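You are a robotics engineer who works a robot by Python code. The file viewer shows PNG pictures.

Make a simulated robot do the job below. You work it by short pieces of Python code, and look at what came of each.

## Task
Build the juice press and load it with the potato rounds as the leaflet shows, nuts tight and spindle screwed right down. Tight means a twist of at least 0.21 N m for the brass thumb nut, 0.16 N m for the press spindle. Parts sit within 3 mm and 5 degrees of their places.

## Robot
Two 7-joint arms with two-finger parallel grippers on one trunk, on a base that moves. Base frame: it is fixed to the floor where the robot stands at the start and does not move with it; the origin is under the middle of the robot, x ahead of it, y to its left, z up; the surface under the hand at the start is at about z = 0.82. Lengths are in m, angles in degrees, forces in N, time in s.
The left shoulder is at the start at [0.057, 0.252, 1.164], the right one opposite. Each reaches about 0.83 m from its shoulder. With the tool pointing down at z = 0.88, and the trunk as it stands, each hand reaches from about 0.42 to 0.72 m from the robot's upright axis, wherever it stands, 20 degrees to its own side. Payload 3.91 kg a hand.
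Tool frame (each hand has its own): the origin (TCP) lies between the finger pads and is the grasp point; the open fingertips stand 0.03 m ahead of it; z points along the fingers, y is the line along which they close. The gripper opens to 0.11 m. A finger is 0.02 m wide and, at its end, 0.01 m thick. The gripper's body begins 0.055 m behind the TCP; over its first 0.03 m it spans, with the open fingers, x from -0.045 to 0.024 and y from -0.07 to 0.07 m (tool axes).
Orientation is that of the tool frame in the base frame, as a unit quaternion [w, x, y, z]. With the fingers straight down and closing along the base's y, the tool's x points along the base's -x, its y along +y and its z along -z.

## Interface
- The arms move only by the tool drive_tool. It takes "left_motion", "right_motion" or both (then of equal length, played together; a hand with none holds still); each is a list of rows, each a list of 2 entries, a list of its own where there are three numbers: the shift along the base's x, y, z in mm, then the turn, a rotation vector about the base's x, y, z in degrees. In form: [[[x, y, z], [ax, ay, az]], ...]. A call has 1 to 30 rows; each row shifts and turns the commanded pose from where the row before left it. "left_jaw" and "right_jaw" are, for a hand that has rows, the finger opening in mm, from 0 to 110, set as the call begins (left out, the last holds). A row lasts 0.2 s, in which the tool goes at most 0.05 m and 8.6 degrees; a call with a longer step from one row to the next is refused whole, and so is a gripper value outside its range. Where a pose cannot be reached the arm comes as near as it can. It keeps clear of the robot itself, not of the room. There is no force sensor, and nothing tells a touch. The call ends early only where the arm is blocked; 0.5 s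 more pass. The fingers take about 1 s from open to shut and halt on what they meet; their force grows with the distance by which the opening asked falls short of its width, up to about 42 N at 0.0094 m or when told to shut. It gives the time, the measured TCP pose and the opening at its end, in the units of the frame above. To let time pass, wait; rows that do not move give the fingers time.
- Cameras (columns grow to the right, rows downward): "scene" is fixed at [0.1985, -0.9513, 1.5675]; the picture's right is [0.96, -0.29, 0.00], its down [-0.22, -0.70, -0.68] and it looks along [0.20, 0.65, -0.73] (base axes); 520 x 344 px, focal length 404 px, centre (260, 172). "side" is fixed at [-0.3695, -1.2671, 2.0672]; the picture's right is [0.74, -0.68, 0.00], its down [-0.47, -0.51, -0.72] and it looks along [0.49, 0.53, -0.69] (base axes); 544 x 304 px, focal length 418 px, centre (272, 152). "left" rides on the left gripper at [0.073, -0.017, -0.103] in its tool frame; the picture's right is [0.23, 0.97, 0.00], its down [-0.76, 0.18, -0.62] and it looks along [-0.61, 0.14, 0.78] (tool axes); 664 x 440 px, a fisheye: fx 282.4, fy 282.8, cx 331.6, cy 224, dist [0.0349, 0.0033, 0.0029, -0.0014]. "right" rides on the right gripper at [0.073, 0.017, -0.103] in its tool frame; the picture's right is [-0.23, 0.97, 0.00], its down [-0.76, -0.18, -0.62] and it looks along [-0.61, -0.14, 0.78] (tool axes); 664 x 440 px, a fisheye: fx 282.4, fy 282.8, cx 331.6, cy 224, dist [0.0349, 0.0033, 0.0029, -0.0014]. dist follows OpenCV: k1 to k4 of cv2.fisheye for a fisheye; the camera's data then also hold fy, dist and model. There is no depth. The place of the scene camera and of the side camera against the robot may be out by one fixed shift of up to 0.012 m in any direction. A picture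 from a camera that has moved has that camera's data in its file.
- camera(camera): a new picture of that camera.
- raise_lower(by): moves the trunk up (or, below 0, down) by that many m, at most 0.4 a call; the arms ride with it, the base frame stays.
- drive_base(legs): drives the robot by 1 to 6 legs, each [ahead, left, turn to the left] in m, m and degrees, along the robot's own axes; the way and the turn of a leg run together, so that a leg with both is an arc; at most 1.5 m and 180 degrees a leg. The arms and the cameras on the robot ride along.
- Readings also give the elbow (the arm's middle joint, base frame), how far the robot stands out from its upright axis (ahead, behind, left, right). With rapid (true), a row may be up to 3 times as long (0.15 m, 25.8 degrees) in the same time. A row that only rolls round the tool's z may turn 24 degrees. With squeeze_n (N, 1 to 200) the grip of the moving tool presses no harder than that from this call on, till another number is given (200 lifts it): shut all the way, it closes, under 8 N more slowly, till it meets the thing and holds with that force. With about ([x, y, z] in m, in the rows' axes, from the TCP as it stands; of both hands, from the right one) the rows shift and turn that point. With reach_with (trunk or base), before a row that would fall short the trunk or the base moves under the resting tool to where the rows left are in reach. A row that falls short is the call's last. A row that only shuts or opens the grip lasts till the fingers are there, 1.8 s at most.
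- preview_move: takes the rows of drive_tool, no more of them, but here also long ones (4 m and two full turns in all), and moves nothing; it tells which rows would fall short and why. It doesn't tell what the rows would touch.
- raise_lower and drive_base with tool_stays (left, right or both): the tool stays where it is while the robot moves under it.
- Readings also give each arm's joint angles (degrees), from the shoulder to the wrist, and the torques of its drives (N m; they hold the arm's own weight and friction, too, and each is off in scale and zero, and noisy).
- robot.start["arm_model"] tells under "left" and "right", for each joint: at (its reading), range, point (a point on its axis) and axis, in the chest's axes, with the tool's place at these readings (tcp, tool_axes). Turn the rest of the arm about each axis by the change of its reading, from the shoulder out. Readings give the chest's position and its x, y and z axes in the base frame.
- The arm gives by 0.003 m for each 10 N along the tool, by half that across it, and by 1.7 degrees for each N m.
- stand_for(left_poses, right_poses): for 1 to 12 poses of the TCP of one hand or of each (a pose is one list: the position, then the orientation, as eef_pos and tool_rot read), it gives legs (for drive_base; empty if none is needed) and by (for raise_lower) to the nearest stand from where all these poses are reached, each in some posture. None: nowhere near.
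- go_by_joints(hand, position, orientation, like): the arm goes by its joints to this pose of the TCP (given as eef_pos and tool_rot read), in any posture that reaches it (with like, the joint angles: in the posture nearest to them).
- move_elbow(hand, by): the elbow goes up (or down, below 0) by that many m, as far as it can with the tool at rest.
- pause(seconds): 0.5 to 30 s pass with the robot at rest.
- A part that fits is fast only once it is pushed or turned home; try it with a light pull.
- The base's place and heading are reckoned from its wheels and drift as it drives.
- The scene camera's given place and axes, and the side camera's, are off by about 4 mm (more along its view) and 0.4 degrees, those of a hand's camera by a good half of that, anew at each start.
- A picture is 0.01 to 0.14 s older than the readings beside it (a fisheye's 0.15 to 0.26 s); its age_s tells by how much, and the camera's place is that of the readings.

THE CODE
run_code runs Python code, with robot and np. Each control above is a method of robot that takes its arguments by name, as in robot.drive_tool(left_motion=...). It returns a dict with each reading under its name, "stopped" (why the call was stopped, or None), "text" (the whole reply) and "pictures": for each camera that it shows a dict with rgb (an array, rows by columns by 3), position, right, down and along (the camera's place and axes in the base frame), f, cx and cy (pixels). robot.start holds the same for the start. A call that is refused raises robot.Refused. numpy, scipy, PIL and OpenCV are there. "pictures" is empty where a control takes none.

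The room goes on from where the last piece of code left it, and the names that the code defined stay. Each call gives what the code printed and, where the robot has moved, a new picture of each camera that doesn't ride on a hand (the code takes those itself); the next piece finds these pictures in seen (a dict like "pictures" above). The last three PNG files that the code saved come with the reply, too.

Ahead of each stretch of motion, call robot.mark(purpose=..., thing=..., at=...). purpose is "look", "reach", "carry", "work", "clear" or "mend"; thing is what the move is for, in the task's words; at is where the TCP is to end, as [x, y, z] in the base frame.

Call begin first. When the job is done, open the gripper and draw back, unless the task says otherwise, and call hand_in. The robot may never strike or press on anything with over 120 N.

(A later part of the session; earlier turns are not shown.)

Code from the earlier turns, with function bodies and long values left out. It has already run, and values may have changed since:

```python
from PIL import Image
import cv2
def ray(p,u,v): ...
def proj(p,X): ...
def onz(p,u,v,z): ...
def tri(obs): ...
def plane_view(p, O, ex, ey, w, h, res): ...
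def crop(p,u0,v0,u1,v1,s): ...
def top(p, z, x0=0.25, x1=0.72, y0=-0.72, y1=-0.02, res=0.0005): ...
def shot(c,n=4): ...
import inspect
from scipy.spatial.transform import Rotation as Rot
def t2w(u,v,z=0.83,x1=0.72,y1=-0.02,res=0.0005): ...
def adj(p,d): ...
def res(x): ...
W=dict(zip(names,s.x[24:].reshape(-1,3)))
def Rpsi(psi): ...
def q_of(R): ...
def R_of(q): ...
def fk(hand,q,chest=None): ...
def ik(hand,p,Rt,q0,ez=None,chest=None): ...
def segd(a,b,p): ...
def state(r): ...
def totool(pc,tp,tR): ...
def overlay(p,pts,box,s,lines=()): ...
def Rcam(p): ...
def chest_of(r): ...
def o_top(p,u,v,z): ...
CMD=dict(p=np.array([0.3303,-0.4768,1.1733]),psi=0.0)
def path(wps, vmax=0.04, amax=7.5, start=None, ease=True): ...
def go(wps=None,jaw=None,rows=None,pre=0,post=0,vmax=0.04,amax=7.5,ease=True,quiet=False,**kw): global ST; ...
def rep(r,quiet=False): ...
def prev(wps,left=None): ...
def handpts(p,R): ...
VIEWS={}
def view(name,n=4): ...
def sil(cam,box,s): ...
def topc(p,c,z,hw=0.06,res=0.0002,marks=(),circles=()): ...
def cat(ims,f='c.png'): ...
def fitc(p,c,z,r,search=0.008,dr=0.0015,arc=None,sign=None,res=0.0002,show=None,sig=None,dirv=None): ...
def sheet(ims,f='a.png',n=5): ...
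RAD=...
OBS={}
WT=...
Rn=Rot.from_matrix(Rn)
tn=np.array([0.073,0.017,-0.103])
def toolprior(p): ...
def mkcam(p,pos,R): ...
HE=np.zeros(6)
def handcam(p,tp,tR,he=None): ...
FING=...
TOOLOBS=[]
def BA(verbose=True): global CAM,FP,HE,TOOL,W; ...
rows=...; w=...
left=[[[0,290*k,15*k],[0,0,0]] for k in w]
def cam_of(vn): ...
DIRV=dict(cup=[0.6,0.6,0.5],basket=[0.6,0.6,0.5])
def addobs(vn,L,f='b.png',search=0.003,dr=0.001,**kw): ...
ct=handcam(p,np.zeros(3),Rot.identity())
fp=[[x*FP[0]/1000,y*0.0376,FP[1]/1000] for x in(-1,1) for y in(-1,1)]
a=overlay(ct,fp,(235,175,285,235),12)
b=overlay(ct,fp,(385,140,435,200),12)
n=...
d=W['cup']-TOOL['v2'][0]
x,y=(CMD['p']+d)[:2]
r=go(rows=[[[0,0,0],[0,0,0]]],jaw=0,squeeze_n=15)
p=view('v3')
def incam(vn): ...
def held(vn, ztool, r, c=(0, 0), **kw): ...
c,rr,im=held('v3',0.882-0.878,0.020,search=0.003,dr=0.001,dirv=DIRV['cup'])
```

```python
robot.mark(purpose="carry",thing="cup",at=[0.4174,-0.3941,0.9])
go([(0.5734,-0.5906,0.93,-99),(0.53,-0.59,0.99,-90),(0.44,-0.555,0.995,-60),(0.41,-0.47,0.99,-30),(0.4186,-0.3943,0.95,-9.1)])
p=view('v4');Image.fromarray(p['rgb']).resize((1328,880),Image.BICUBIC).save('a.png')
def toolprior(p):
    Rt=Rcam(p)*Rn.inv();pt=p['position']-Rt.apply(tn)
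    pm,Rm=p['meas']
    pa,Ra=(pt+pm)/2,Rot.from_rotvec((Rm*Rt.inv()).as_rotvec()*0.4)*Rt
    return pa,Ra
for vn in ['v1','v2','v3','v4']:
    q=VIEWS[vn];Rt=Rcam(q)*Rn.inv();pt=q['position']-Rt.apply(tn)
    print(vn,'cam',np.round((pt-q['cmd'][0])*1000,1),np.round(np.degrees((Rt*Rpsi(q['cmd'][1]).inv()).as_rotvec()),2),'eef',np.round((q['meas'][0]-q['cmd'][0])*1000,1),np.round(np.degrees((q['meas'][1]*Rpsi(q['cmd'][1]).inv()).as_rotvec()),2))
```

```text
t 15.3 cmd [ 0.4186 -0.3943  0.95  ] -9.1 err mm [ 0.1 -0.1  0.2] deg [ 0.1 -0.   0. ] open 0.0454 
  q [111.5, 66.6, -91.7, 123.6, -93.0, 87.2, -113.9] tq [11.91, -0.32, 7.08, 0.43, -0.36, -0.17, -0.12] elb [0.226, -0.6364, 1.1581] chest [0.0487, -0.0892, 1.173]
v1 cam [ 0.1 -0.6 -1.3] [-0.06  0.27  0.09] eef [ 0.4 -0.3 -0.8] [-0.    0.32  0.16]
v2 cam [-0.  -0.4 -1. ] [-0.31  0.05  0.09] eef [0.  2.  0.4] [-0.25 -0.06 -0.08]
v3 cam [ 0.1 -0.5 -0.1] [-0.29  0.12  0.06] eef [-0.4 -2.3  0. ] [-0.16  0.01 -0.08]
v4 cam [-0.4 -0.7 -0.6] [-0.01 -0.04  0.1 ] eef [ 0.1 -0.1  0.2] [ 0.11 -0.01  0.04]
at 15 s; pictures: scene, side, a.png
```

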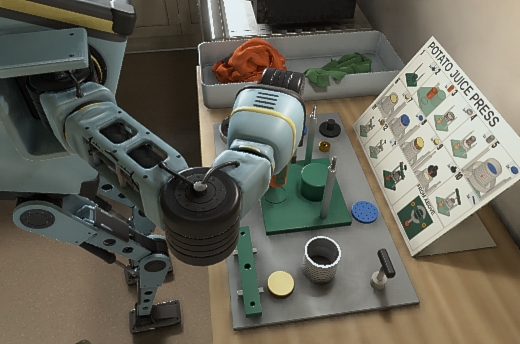

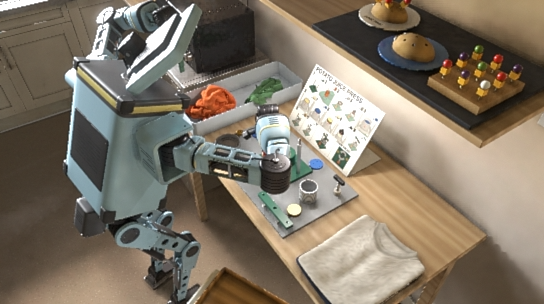

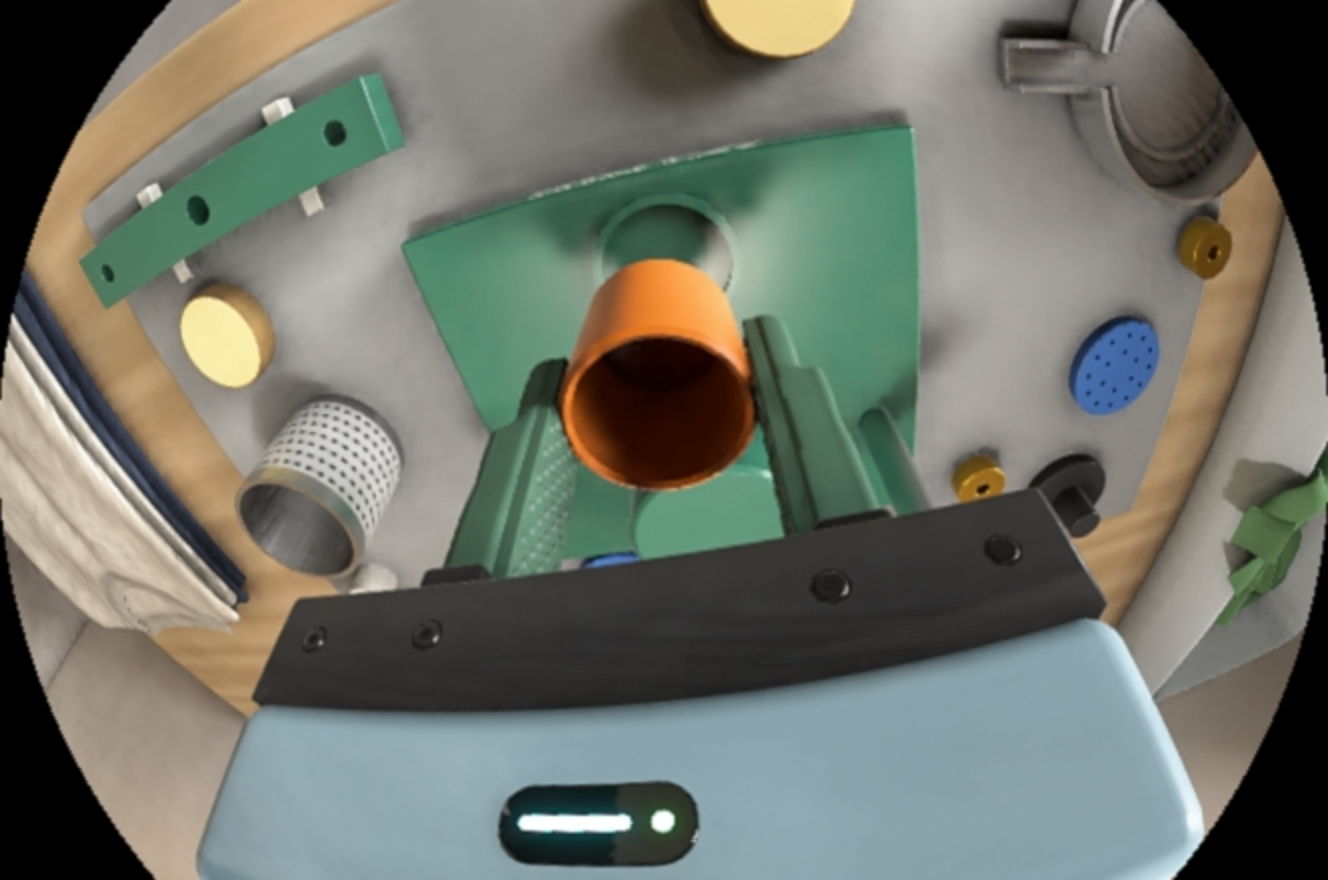

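```python
def toolprior(p):
    Rt=Rcam(p)*Rn.inv();return p['position']-Rt.apply(tn),Rt
src=inspect.getsource(BA) if False else None
SIG={'r1':(1.0,0.2),'r0':(0.6,0.12),'l0':(0.6,0.12),'l1':(1.0,0.2),'sc':(8,0.4)}
def BA(verbose=True):
    global HE,W,CAM,TOOL,FP
    vs=sorted({v for v,n in OBS});ns=sorted({n for v,n in OBS})
    pri={v:toolprior(VIEWS[v]) for v in vs if 'meas' in VIEWS[v]}
    X0=np.array([W[n] for n in ns]);nv=len(vs)
    byv={v:([ns.index(n) for (w,n) in OBS if w==v],np.array([OBS[w,n] for (w,n) in OBS if w==v]),np.array([WT.get((w,n),WT.get(n,0.3)) for (w,n) in OBS if w==v])) for v in vs}
    sg=np.concatenate([[2,2,2,.22,.22,.22]*2,[4,4,.3,.7,3,.5]]+[np.repeat(SIG.get(v,(0.4,0.07)),3) for v in vs]+[np.ones(X0.size)*30])
    def cam1(x,i):
        v=vs[i];he=x[:6];hl=x[6:12];b=x[12:15]
        d=x[18+6*i:24+6*i];p=VIEWS[v];dR=Rot.from_rotvec(np.radians(d[3:]))
        if v in('r0','l0','sc'):Rb=Rot.from_euler('z',b[2],degrees=True);tb=np.array([b[0],b[1],0])/1000
        if v in pri:
            tp,tR=pri[v];tp=tp+d[:3]/1000;tR=dR*tR
            if v=='r0':tp=Rb.apply(tp)+tb;tR=Rb*tR
            return handcam(p,tp,tR,he),(tp,tR)
        pos=p['position']+d[:3]/1000;R=dR*Rcam(p)
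        if v[0]=='l':pos=pos+hl[:3]/1000;R=Rot.from_rotvec(np.radians(hl[3:]))*R
        if v in('l0','sc'):pos=Rb.apply(pos)+tb;R=Rb*R
        return mkcam(p,pos,R),None
    def rv(x,i,c=None):
        X=X0+x[18+6*nv:].reshape(-1,3)/1000;k,uv,w=byv[vs[i]]
        return ((proj(c or cam1(x,i)[0],X[k])-uv)/w[:,None]).ravel()
    def rf(x):
        ct=handcam(VIEWS['r0'],np.zeros(3),Rot.identity(),x[:6]);fw,fz,fo=x[15:18]+[10,30,0]
        return np.concatenate([((proj(ct,np.array([s[0]*fw/1000,s[1]*(o/2+fo/1000),fz/1000]))-uv)/0.5) for s,o,uv in FING]+[np.atleast_1d(g(ct)) for g in TOOLOBS])
    x=np.zeros(len(sg));x[:6]=HE
    for it in range(8):
        H=np.diag(1/sg**2);g=x/sg**2;cost=(x**2/sg**2).sum()/2
        blocks=[]
        for i in range(nv):
            c=cam1(x,i)[0];r0=rv(x,i,c);J=np.zeros((len(r0),len(x)))
            for j in list(range(15))+list(range(18+6*i,24+6*i)):
                y=x.copy();y[j]+=1e-3;J[:,j]=(rv(y,i)-r0)/1e-3
            for a in range(3):
                y=x.copy();y[18+6*nv+a::3]+=1e-3;dd=((rv(y,i,c)-r0)/1e-3).reshape(-1,2)
                for m,k in enumerate(byv[vs[i]][0]):J[2*m:2*m+2,18+6*nv+3*k+a]=dd[m]
            blocks.append((r0,J))
        r0=rf(x);J=np.zeros((len(r0),len(x)))
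        for j in [0,1,2,3,4,5,15,16,17]:
            y=x.copy();y[j]+=1e-3;J[:,j]=(rf(y)-r0)/1e-3
        blocks.append((r0,J))
        for r0,J in blocks:
            w=1/np.sqrt(1+r0**2/4);H+=J.T@(J*w[:,None]);g+=J.T@(r0*w);cost+=(4*(np.sqrt(1+r0**2/4)-1)).sum()
        x=x-np.linalg.solve(H,g)
    HE=x[:6].copy();FP=x[15:18]+[10,30,0];CAM={};TOOL={}
    for i,v in enumerate(vs):CAM[v],TOOL[v]=cam1(x,i)
    for n,X in zip(ns,X0+x[18+6*nv:].reshape(-1,3)/1000):W[n]=X
    sd=np.sqrt(np.diag(np.linalg.inv(H)))
    print('HE',np.round(HE,2),'+-',np.round(sd[:6],2),'finger',np.round(FP,1),np.round(sd[15:18],1),'base',np.round(x[12:15],2),'cost',round(cost,1),len(OBS))
    for i,v in enumerate(vs):
        if verbose is True or v in verbose:
            e=proj(CAM[v],np.array([W[ns[k]] for k in byv[v][0]]))-byv[v][1]
            print(v,np.round(x[18+6*i:24+6*i],2),'rms',np.round(np.sqrt((e**2).mean()),2),[(ns[k],np.round(a,1).tolist()) for k,a in zip(byv[v][0],e) if np.abs(a).max()>0.8])
ims=addobs('v4',['h1','h2','h3','potB','basket','nutA','nutB','discA'],f=None)
def click(vn,d,s=2):
    for n,uv in d.items(): OBS[vn,n]=(np.array(uv)+0.5)/s-0.5
click('v4',dict(bNL=(912,127),bNR=(403,244),matNL=(1e9,0)));del OBS['v4','matNL']
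click('v3',dict(bFR=(452,132),bNR=(66,337),h1=(13,386),h2=(112,518),h3=(208,618)));del OBS['v3','bNR'],OBS['v3','bFR']
sheet(ims,'b.png',4)
BA()
for n in ['cup','basket','ring','ped','h2','matNL']:print(n,W[n])
c=cam_of('v4');cat([topc(c,W['ring'],0.849,0.045,res=0.00015,circles=[(*W['ring'][:2],0.0265)])],'c.png')
```

```text
h1 [ 0.3163 -0.4783  0.8559] [0.2 2.5] 4.51
h2 [ 0.3046 -0.5539  0.8564] [0.7 3.7] 6.14
h3 [ 0.2929 -0.6296  0.8563] [1.4 4.3] 4.27
potB [ 0.3573 -0.6019  0.8471] [0.6 3.8] 25.0
basket [ 0.4424 -0.586   0.8994] [-0.4  5.6] 30.07
nutA [ 0.4849 -0.1343  0.8506] [-2.9  0.2] 13.65
nutB [ 0.5848 -0.2767  0.8502] [-5.8  1.6] 13.5
discA [ 0.5432 -0.1877  0.8425] [-4.1  0.3] 28.9
HE [ 1.27  0.86  0.45 -0.17  0.04 -0.1 ] +- [0.48 0.3  1.32 0.09 0.09 0.09] finger [ 9.5 28.2  0.4] [0.1 1.4 0.3] base [-0.5  -1.29  0.06] cost 71.9 119
l0 [ 0.06 -0.01 -0.09  0.06  0.02  0.01] rms 0.24 []
l1 [-0.29  0.58  0.26  0.02  0.13  0.02] rms 0.34 [('sh2', [-0.4, -1.4])]
r0 [-0.11 -0.05  0.36 -0.09  0.01  0.03] rms 0.33 [('bNL', [0.9, 0.2]), ('sh2', [0.8, 0.2]), ('tray', [-0.3, -0.8])]
r1 [-0.85  2.79 -1.38  0.17  0.17  0.15] rms 0.34 [('basket', [0.9, -0.4])]
sc [ 7.87  4.08 -2.26 -0.12  0.01 -0.24] rms 0.29 [('bNL', [-1.1, 0.4])]
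v1 [ 0.49  0.09 -0.5  -0.   -0.1   0.05] rms 0.35 [('basket', [0.4, -1.1])]
v2 [-0.05  0.15  0.35  0.03  0.08 -0.02] rms 0.3 []
v3 [-0.1  -0.47 -0.15  0.01 -0.02  0.08] rms 0.28 []
v4 [-0.15 -0.3   0.38 -0.01 -0.05 -0.14] rms 0.25 []
cup [ 0.5734 -0.5905  0.8755]
basket [ 0.4422 -0.5905  0.8974]
ring [ 0.4165 -0.392   0.8474]
ped [ 0.5082 -0.4058  0.8991]
h2 [ 0.3024 -0.5563  0.8545]
matNL [ 0.3369 -0.0867  0.8298]
at 15 s; pictures: b.png, c.png
```

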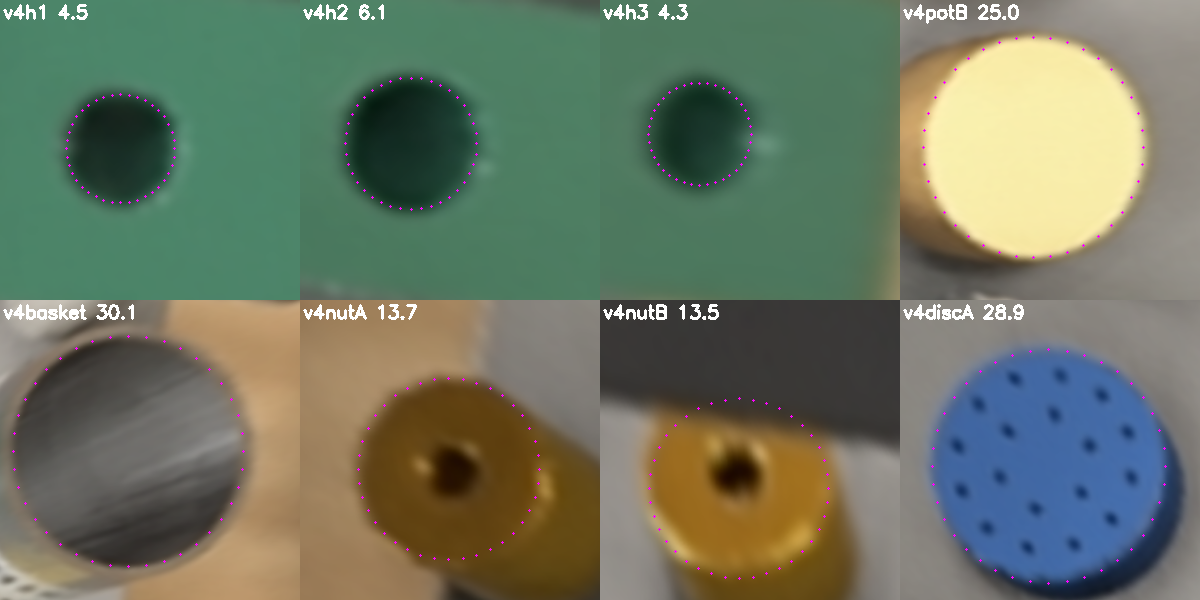

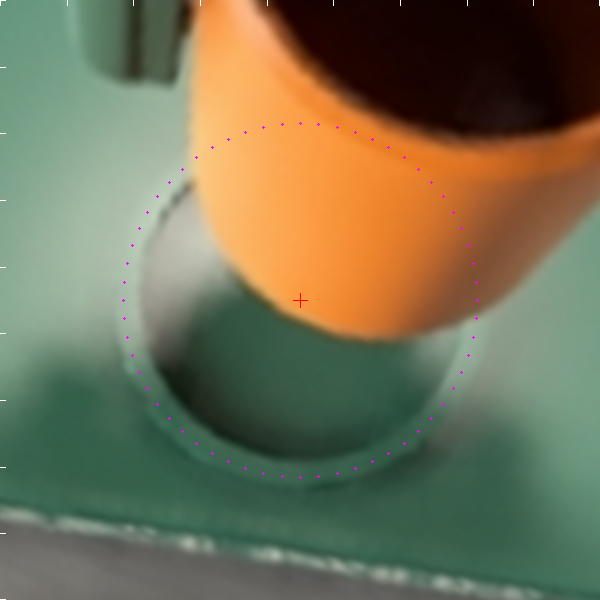

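```python
ims=[]
RAD['nutA']=RAD['nutB']=0.0035;DIRV['nutA']=DIRV['nutB']=[0.8,0.6,0]
ims+=addobs('v4',['nutA','nutB'],f=None,dr=0.0007)+addobs('l1',['nutA','nutB'],f=None,dr=0.0007)
X,rr=fitc(cam_of('v4'),W['ring'],W['ring'][2],0.0245,search=0.002,dr=0.001,arc=[(50,265)],dirv=[.6,.6,.5],show=ims);print(X,rr)
for vn in ['v3','v4']:
    c,rr,im=held(vn,TOOL['v3'][0][2]-W['cup'][2],0.020,search=0.003,dr=0.001,dirv=DIRV['cup']);print(c,rr);ims.append(im)
print(TOOL['v3'][0],TOOL['v4'][0],W['bNL'],W['bNR'],W['bFR'],W['matFL'])
sheet(ims,'b.png',4)
```

```text
nutA [ 0.4868 -0.1314  0.8475] [-0.5 -0.7] 3.3
nutB [ 0.5924 -0.2751  0.8458] [1.5 0.2] 3.09
nutA [ 0.4873 -0.1314  0.8475] [-0.  -0.6] 3.49
nutB [ 0.5916 -0.2764  0.8458] [ 0.6 -1.1] 2.8
[ 0.4177 -0.3926  0.8474] 0.02482256534210566
[ 0.0003 -0.0003] 0.020499681629155036
[ 0.0001 -0.0004] 0.020457795135458548
[ 0.5734 -0.5916  0.8818] [ 0.4181 -0.3953  0.9497] [ 0.3964 -0.2889  0.8458] [ 0.3656 -0.4844  0.8447] [ 0.5519 -0.5137  0.8438] [ 0.6896 -0.1431  0.8293]
at 15 s; pictures: b.png
```

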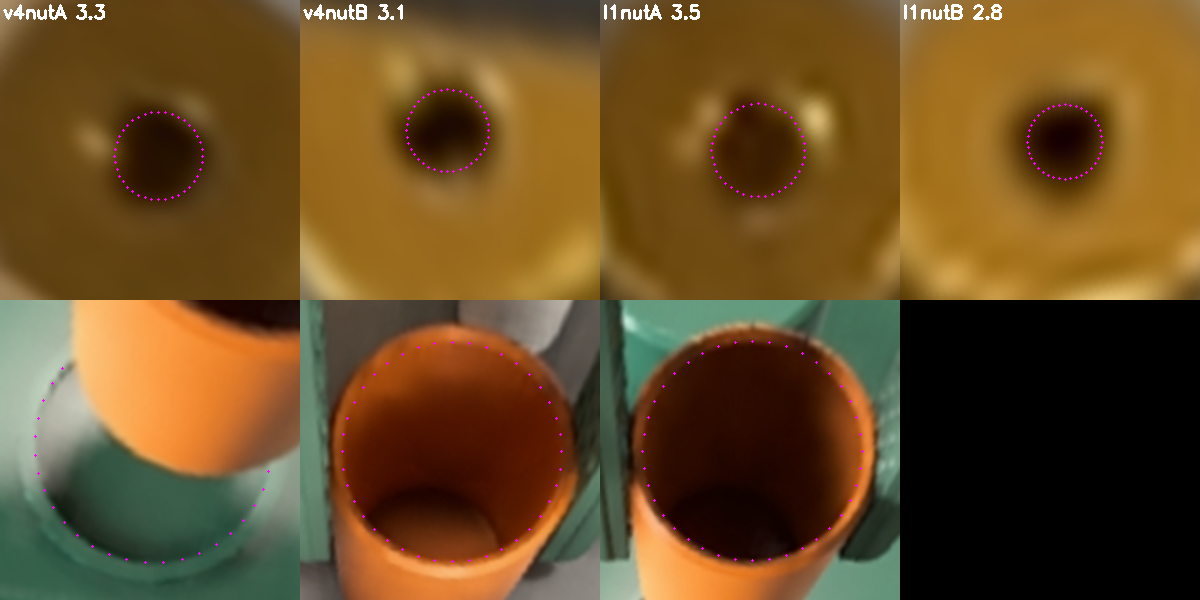

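```python
OBS['v4','ring']=proj(cam_of('v4'),X)
go([(0.4184,-0.3913,0.915,-9.1),(0.4184,-0.3913,0.897,-9.1)],vmax=0.02)
p=view('v5');Image.fromarray(p['rgb']).resize((1328,880),Image.BICUBIC).save('a.png')
c=cam_of('v5');print(toolprior(p)[0])
cat([topc(c,W['ring'],0.847,0.045,res=0.00012,circles=[(0.4174,-0.3924,0.0248)])],'c.png')
c,rr,im=held('v5',TOOL['v3'][0][2]-W['cup'][2],0.020,search=0.003,dr=0.001,dirv=DIRV['cup']);print(c,rr)
```

```text
t 16.3 cmd [ 0.4184 -0.3913  0.897 ] -9.1 err mm [-0.4  0.4  2. ] deg [ 0.   0.1 -0.1] open 0.0454 
  q [105.3, 65.2, -94.2, 122.0, -99.5, 81.7, -113.3] tq [11.86, 1.08, 6.9, 0.86, -0.28, -0.3, -0.13] elb [0.2314, -0.6343, 1.1355] chest [0.0488, -0.089, 1.1731]
[ 0.4182 -0.3907  0.897 ]
[ 0.0001 -0.0004] 0.02046920489545052
at 16 s; pictures: scene, side, a.png, c.png
```

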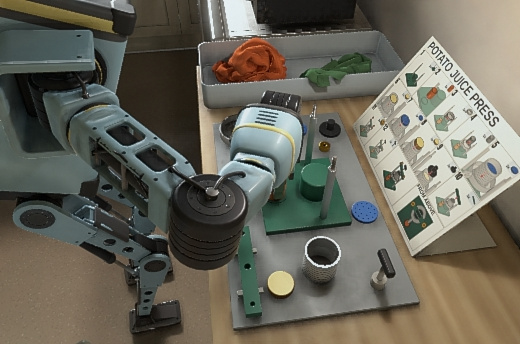

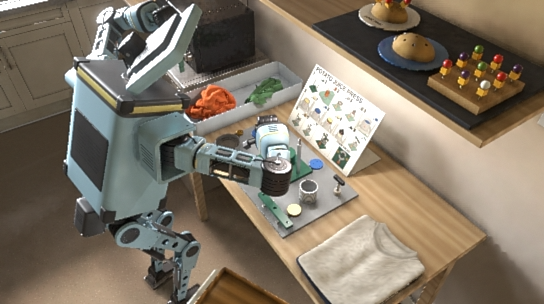

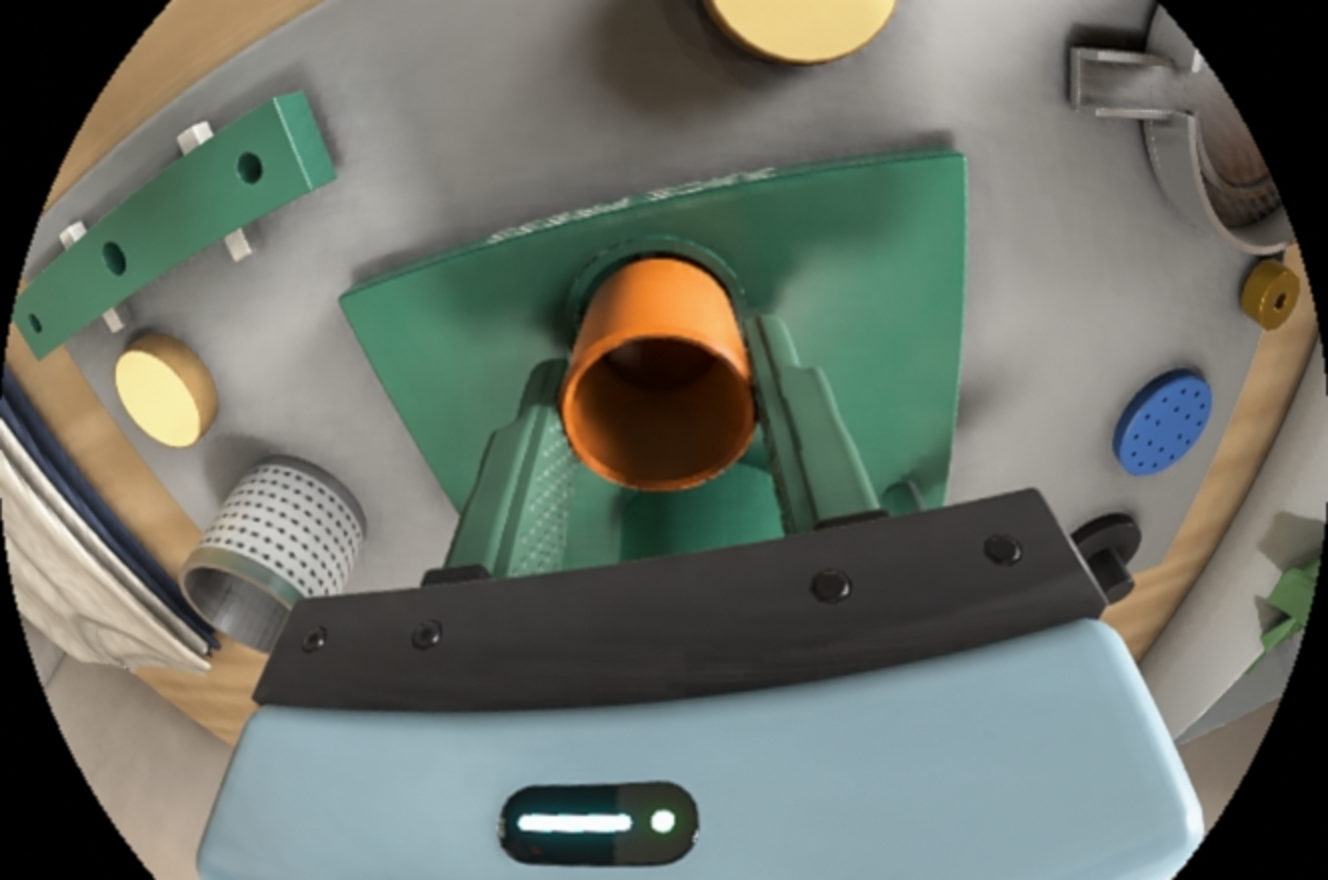

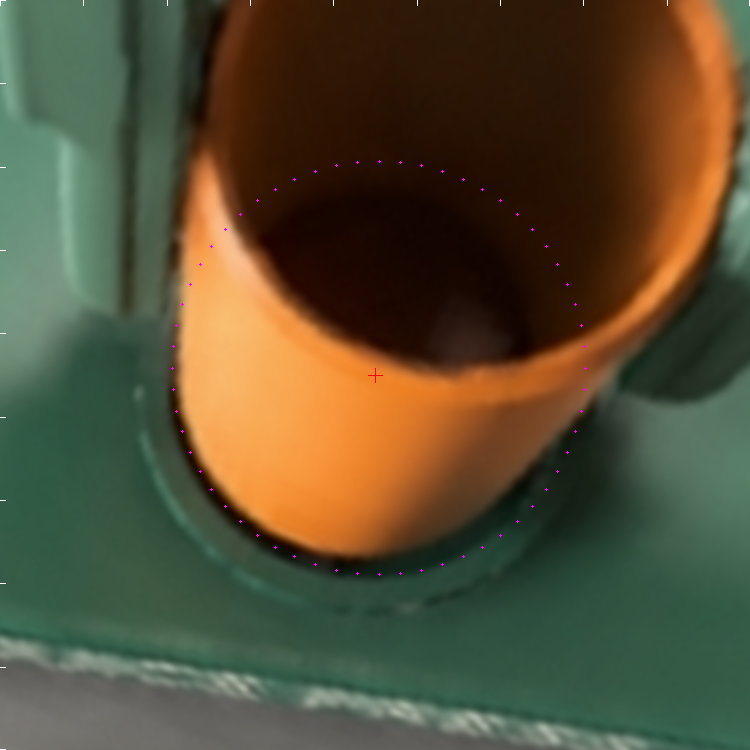

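```python
addobs('v5',['h1','h2','h3','potB','discA','nutA'],f=None)
click('v5',dict(bNL=(965,153),bNR=(340,298)))
BA(['v4','v5'])
print(W['tray'])
c0=W['tray']
cat([topc(CAM[v],c0,c0[2],0.1,res=0.0004,circles=[(*c0[:2],0.055)]) for v in['l1','r1','v4']],'a.png')
cat([topc(CAM[v],c0,c0[2],0.1,res=0.0004,circles=[(*c0[:2],0.055)]) for v in['l0','sc','v5']],'b.png')
Image.fromarray(np.concatenate([top(CAM[v],0.90,0.25,0.6,-0.15,0.1,0.0005) for v in['l0','l1','r1']],1)).save('c.png')
```

```text
h1 [ 0.3159 -0.4752  0.854 ] [1.1 3.9] 4.45
h2 [ 0.3055 -0.5494  0.8545] [3.  6.9] 5.0
h3 [ 0.2933 -0.6241  0.8545] [3.2 8.8] 3.5
potB [ 0.3557 -0.5972  0.8452] [0.2 7.5] 25.0
discA [ 0.5426 -0.1881  0.8387] [-4.6 -3.6] 28.92
nutA [ 0.4838 -0.1361  0.8475] [-3.5 -5.3] 3.31
HE [ 1.49  0.9   0.29 -0.24  0.15 -0.06] +- [0.46 0.3  1.32 0.09 0.09 0.09] finger [ 9.6 29.1  0.6] [0.1 1.4 0.2] base [-0.35 -0.77  0.06] cost 117.1 128
v4 [-0.09  0.2  -0.82 -0.   -0.03 -0.12] rms 0.31 [('ring', [0.1, -0.9])]
v5 [-0.39 -0.32  2.29 -0.07  0.05 -0.08] rms 0.45 [('h2', [-1.2, -0.4])]
[ 0.3981 -0.1551  0.8558]
at 16 s; pictures: a.png, b.png, c.png
```

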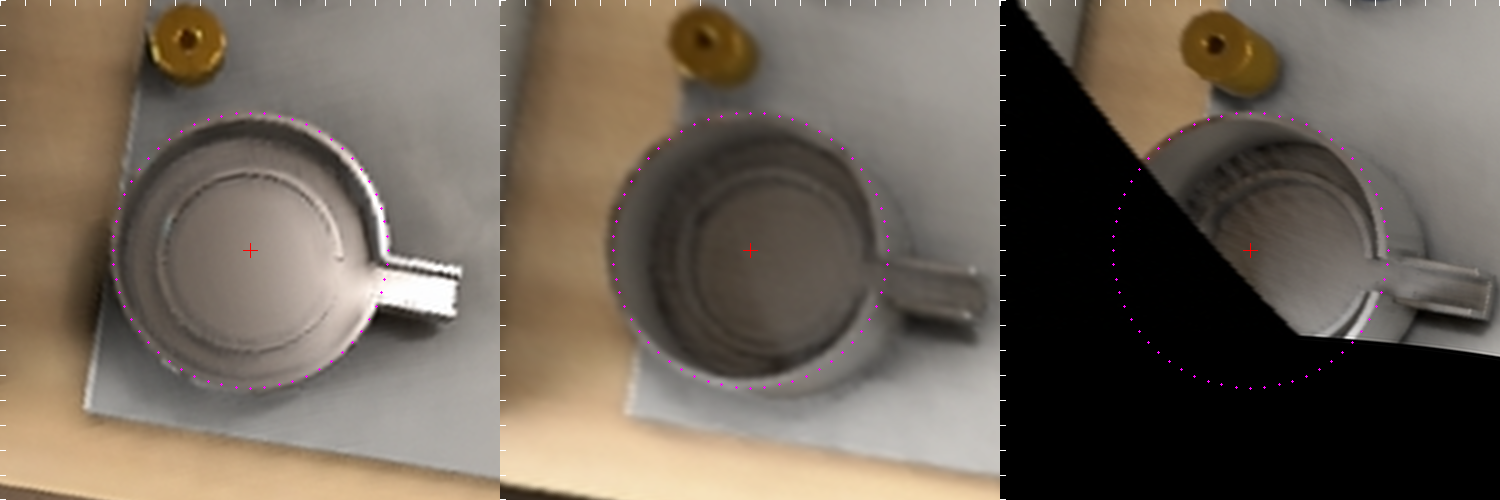

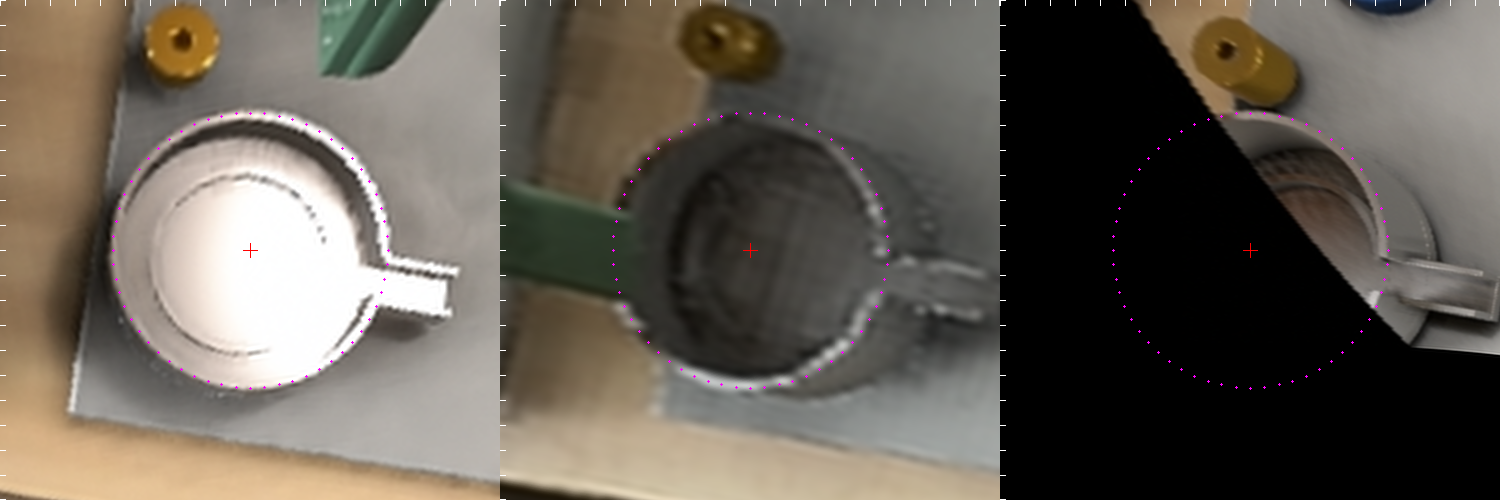

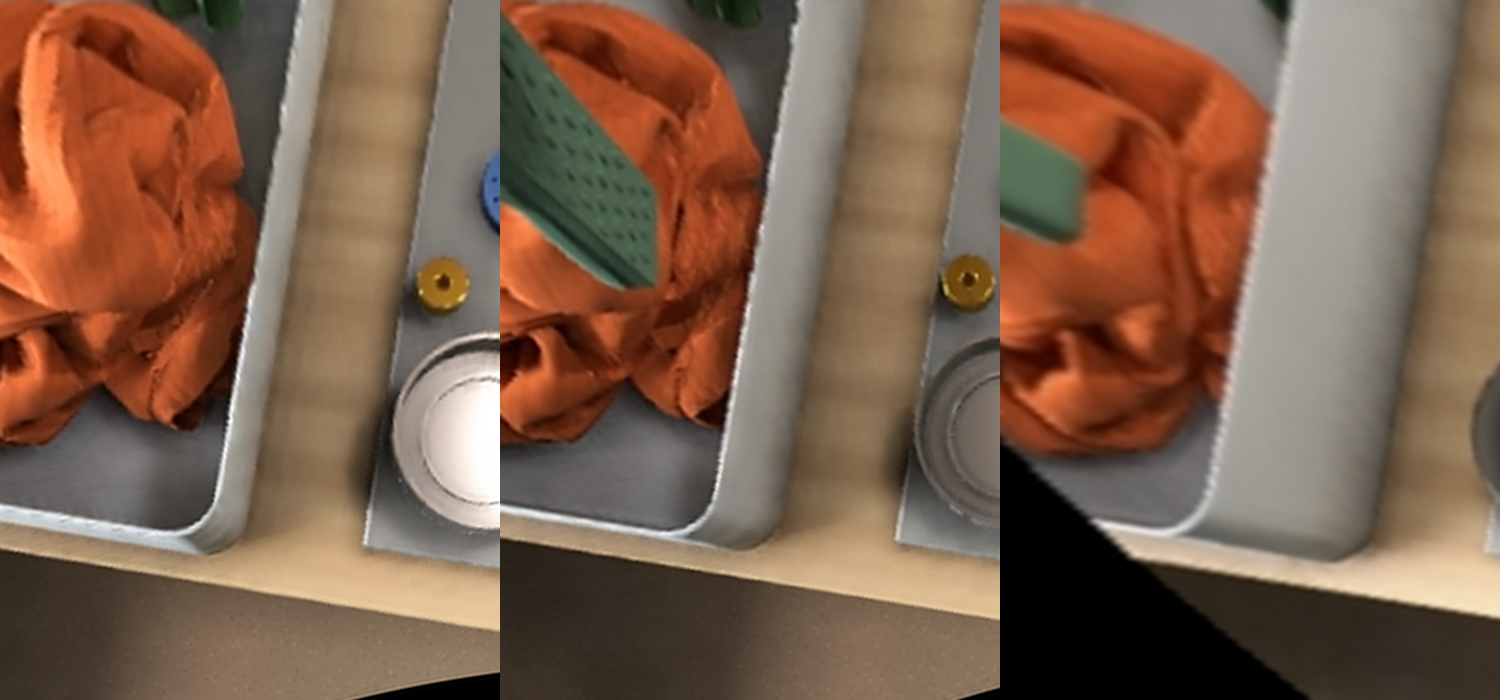

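```python
pa=shot('right',4);print(pa['position'],VIEWS['v5']['position'],pa['age_s'],np.abs(pa['rgb'].astype(int)-VIEWS['v5']['rgb']).mean())
r=robot.pause(seconds=0.5);ST=r;rep(r)
p=view('v6');print(p['position'],np.abs(p['rgb'].astype(int)-VIEWS['v5']['rgb']).mean())
addobs('v6',['h1','h2','h3','potB','discA','nutA'],f=None,search=0.005)
cat([np.clip(np.abs(p['rgb'].astype(int)-VIEWS['v5']['rgb'])*4,0,255).astype(np.uint8)],'a.png')
```

```text
[ 0.3487 -0.3624  0.9999] [ 0.3487 -0.3624  0.9999] 0.186 2.2427859163928443
t 16.8 cmd [ 0.4184 -0.3913  0.897 ] -9.1 err mm [-0.4  0.4  2. ] deg [ 0.1 -0.  -0.1] open 0.0454 
  q [105.3, 65.2, -94.2, 122.1, -99.5, 81.7, -113.3] tq [12.44, 1.29, 6.77, 0.84, -0.32, -0.23, -0.06] elb [0.2314, -0.6343, 1.1355] chest [0.0488, -0.089, 1.173]
[ 0.3486 -0.3625  0.9998] 5.570088307776561
h1 [ 0.3142 -0.4797  0.8525] [ 0.2 -1.3] 4.63
h2 [ 0.3019 -0.5571  0.8528] [-0.1 -1.3] 6.32
h3 [ 0.2897 -0.6345  0.8526] [ 0.1 -1.8] 4.34
potB [ 0.3557 -0.6066  0.8431] [ 0.9 -2.2] 25.7
discA [ 0.5517 -0.1794  0.8357] [3.4 3.3] 30.0
nutA [ 0.4903 -0.1249  0.8451] [2.7 4.2] 3.28
at 17 s; pictures: scene, side, a.png
```

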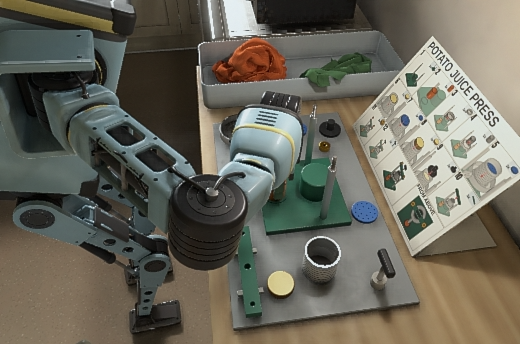

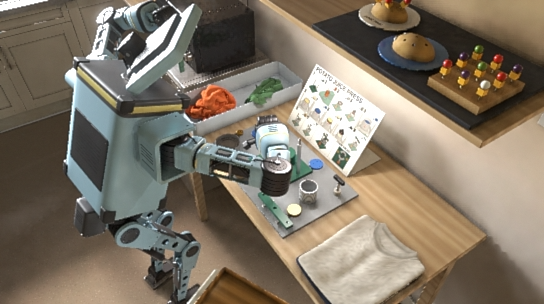

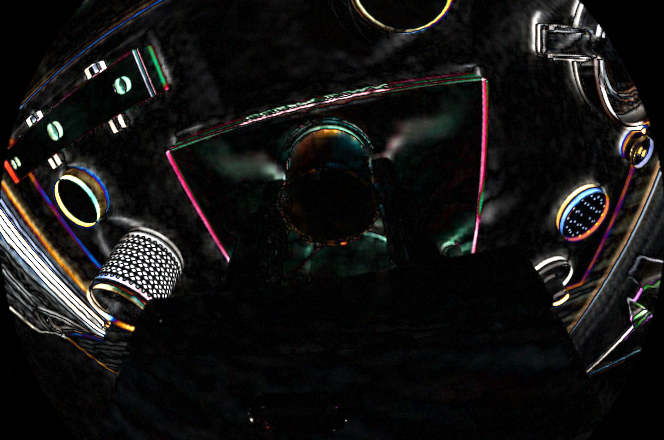

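```python
for v in ['v2','v4','v5']:SIG[v]=(4,0.5)
SIG['v1']=(1.0,0.2);SIG['r1']=SIG['l1']=(4,0.3)
for n in ['h1','h2','h3','potB','discA','nutA']: del OBS['v5',n]
del OBS['v5','bNL'],OBS['v5','bNR']
BA(True)
for n in ['cup','basket','ring','ped','h2','matNL','bNL','bNR','tray','discA','nutA']:print(n,W[n])
c=cam_of('v6');print(TOOL['v6'][0])
cat([topc(c,W['ring'],W['ring'][2],0.045,res=0.00012,circles=[(*W['ring'][:2],0.0248)])],'c.png')
```

```text
HE [ 0.96  1.43  0.53  0.03  0.08 -0.  ] +- [0.52 0.38 1.35 0.11 0.12 0.1 ] finger [ 9.5 28.   0.3] [0.1 1.5 0.3] base [0.   0.54 0.05] cost 53.7 126
l0 [-0.02  0.02 -0.07  0.04  0.03  0.  ] rms 0.24 []
l1 [-0.63  2.86  0.57 -0.    0.08  0.03] rms 0.32 [('sh2', [-0.2, -1.3]), ('tray', [-0.2, 0.9])]
r0 [-0.02 -0.04  0.31 -0.08 -0.07  0.01] rms 0.33 [('bNL', [0.8, 0.1]), ('sh2', [0.9, 0.2]), ('tray', [-0.3, -1.0])]
r1 [-1.63  5.99 -1.29 -0.02 -0.09  0.1 ] rms 0.32 []
sc [ 6.95  5.74 -0.72 -0.28 -0.03 -0.32] rms 0.26 [('bNL', [-1.1, 0.4])]
v1 [ 1.22  0.54 -0.9   0.07 -0.13  0.12] rms 0.25 [('basket', [0.3, -0.8])]
v2 [ 0.21  0.25  0.08  0.22  0.15 -0.09] rms 0.32 [('basket', [0.3, 0.9])]
v3 [-0.12 -0.08 -0.13  0.02 -0.02  0.02] rms 0.29 []
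v4 [ 0.05  0.42  0.79  0.05 -0.18 -0.16] rms 0.29 [('ring', [0.1, -0.9])]
v6 [-0.06 -0.11  0.16 -0.01  0.01 -0.05] rms 0.07 []
cup [ 0.5736 -0.5897  0.8767]
basket [ 0.4425 -0.5899  0.8981]
ring [ 0.4173 -0.3917  0.8484]
ped [ 0.5081 -0.4051  0.9003]
h2 [ 0.3027 -0.5552  0.8554]
matNL [ 0.3379 -0.0869  0.8295]
bNL [ 0.3969 -0.2886  0.8465]
bNR [ 0.3659 -0.4835  0.8458]
tray [ 0.3989 -0.1568  0.8581]
discA [ 0.548  -0.1844  0.8386]
nutA [ 0.488  -0.1313  0.8476]
[ 0.4181 -0.3909  0.8971]
at 17 s; pictures: c.png
```

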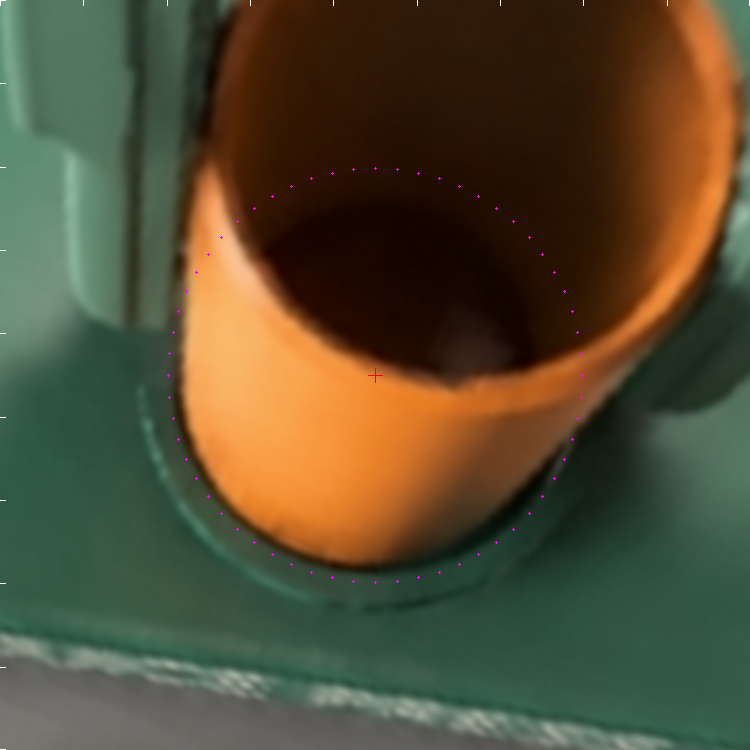

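```python
robot.mark(purpose="clear",thing="cup",at=[0.418,-0.391,0.95])
go([(0.4184,-0.3913,0.945,-9.1)],jaw=64,pre=2,quiet=True)
robot.mark(purpose="reach",thing="juice tray",at=[0.409,-0.1045,0.872])
go([(0.414,-0.33,0.965,-9.5),(0.409,-0.15,0.955,-11),(0.409,-0.1045,0.92,-11.1)],jaw=14,post=2)
def show(p,f='a.png'): Image.fromarray(p['rgb']).resize((1328,880),Image.BICUBIC).save(f)
p=view('v7');show(p)
c=cam_of('v7');c0=W['tray']
cat([topc(c,c0,c0[2],0.1,res=0.0002,circles=[(*c0[:2],0.055)])],'b.png')
```

```text
t 21.1 cmd [ 0.409  -0.1045  0.92  ] -11.1 err mm [-1.6  0.7  0.8] deg [-0.2  0.  -0.2] open 0.0251 
  q [109.2, 17.1, -93.7, 109.5, -96.2, 86.9, -76.1] tq [16.49, -0.58, 7.81, 0.59, -0.23, -0.31, -0.12] elb [0.395, -0.4115, 1.131] chest [0.0488, -0.0895, 1.171]
at 21 s; pictures: scene, side, a.png, b.png
```

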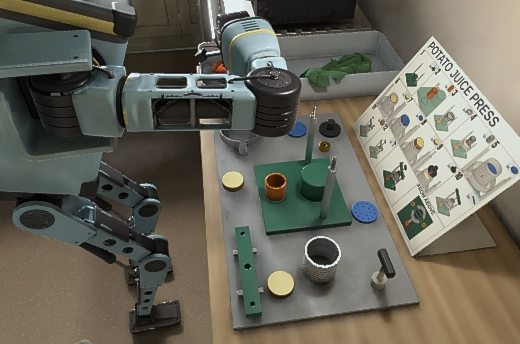

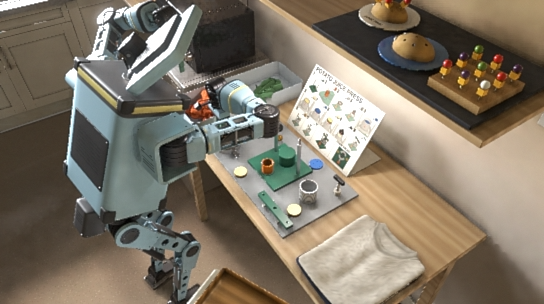

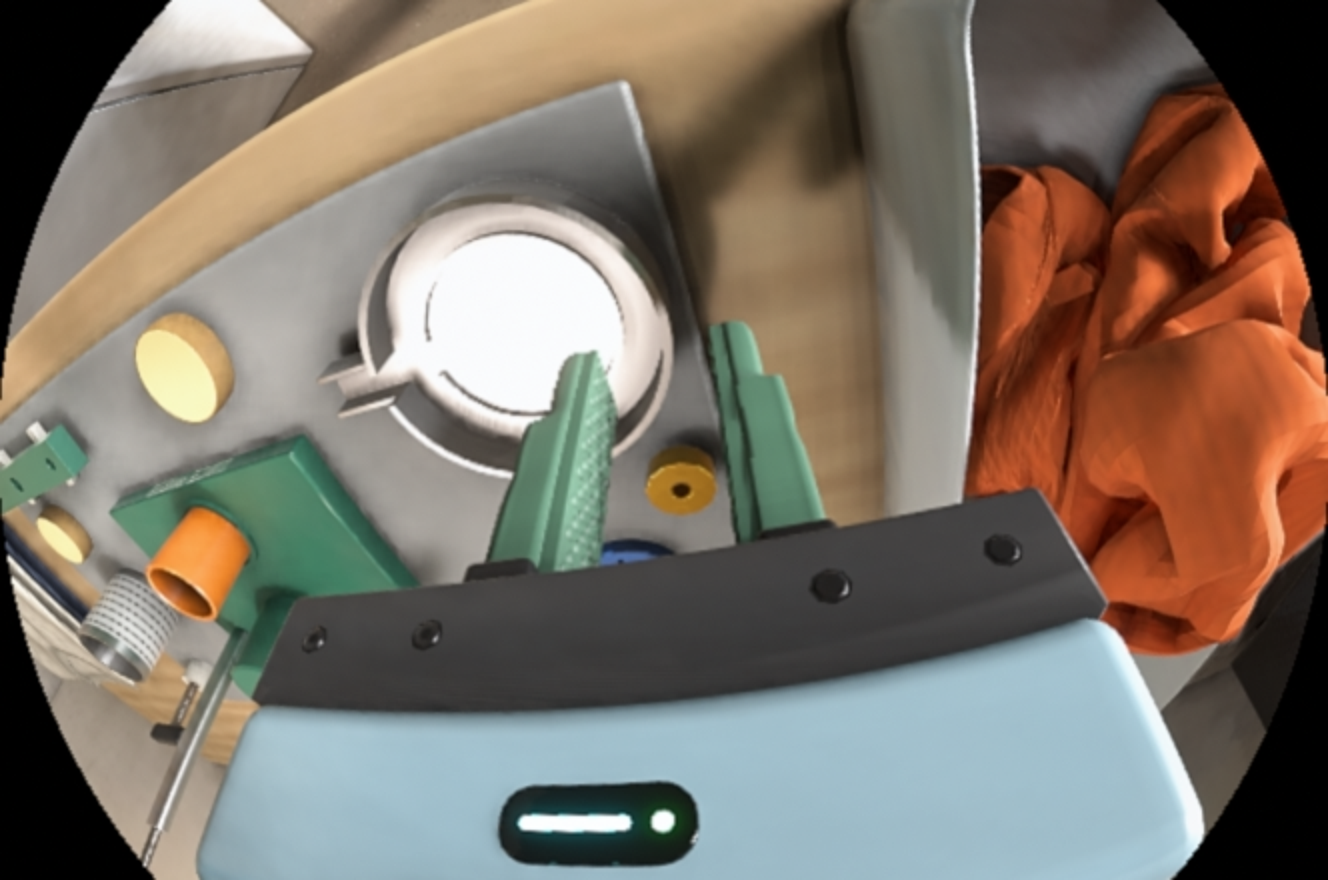

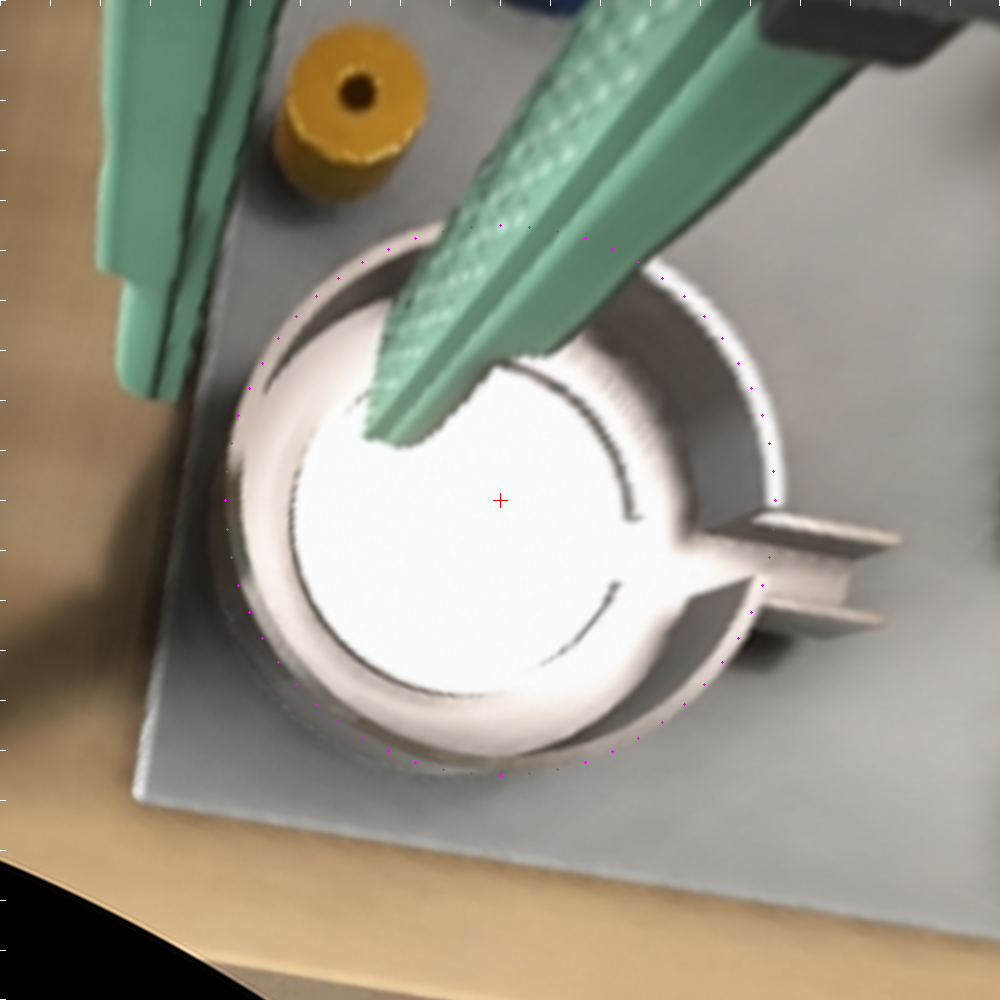

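```python
ims=addobs('v7',['potA','nutA'],f=None,search=0.004)
click('v7',dict(matNL=(626,82)))
del OBS['l0','tray'],OBS['l1','tray'],OBS['r0','tray'],OBS['sc','tray']
RAD['tray']=0.055
W['tring']=np.array([0.399,-0.157,0.840]);RAD['tring']=0.0375
for v,arc in [('v7',[(20,140),(180,250),(275,330)]),('l1',[(0,250),(275,360)]),('l0',[(0,250),(275,360)]),('r1',[(0,170),(275,360)]),('v4',[(275,410)])]:
    X,rr=fitc(cam_of(v),W['tray'],W['tray'][2],0.055,search=0.003,dr=0.001,arc=arc,show=ims);print(v,X,rr)
    if v!='v4':OBS[v,'tray']=proj(cam_of(v),X)
WT['tray']=0.5
sheet(ims,'a.png',4)
BA(['v7']);print(W['tray'],W['nutA'],W['potA'],W['matNL'],TOOL['v7'][0])
c0=W['tray']
cat([topc(CAM[v],c0,0.840,0.05,res=0.0002,circles=[(*c0[:2],0.0375)]) for v in['l1','r1','v7']],'b.png')
```

```text
potA [ 0.3363 -0.3196  0.8463] [ 1.1 -1.7] 25.44
nutA [ 0.4895 -0.1319  0.8476] [ 1.5 -0.7] 3.61
v7 [ 0.4004 -0.1577  0.8581] 0.05585166310635846
l1 [ 0.3966 -0.1555  0.8581] 0.054
l0 [ 0.3992 -0.1569  0.8581] 0.0555395280972269
r1 [ 0.3959 -0.1538  0.8581] 0.05455238786542684
v4 [ 0.3962 -0.1529  0.8581] 0.05532266865761204
HE [0.8  1.42 0.54 0.   0.08 0.08] +- [0.51 0.33 1.33 0.1  0.12 0.08] finger [ 9.5 27.8  0.2] [0.1 1.5 0.3] base [ 0.89  0.87 -0.  ] cost 62.2 129
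v7 [-0.29  0.06 -0.18  0.02 -0.    0.01] rms 0.26 []
[ 0.3984 -0.1557  0.8616] [ 0.4889 -0.1317  0.848 ] [ 0.3359 -0.3178  0.8469] [ 0.3396 -0.0858  0.8282] [ 0.4082 -0.1042  0.9204]
at 21 s; pictures: a.png, b.png
```

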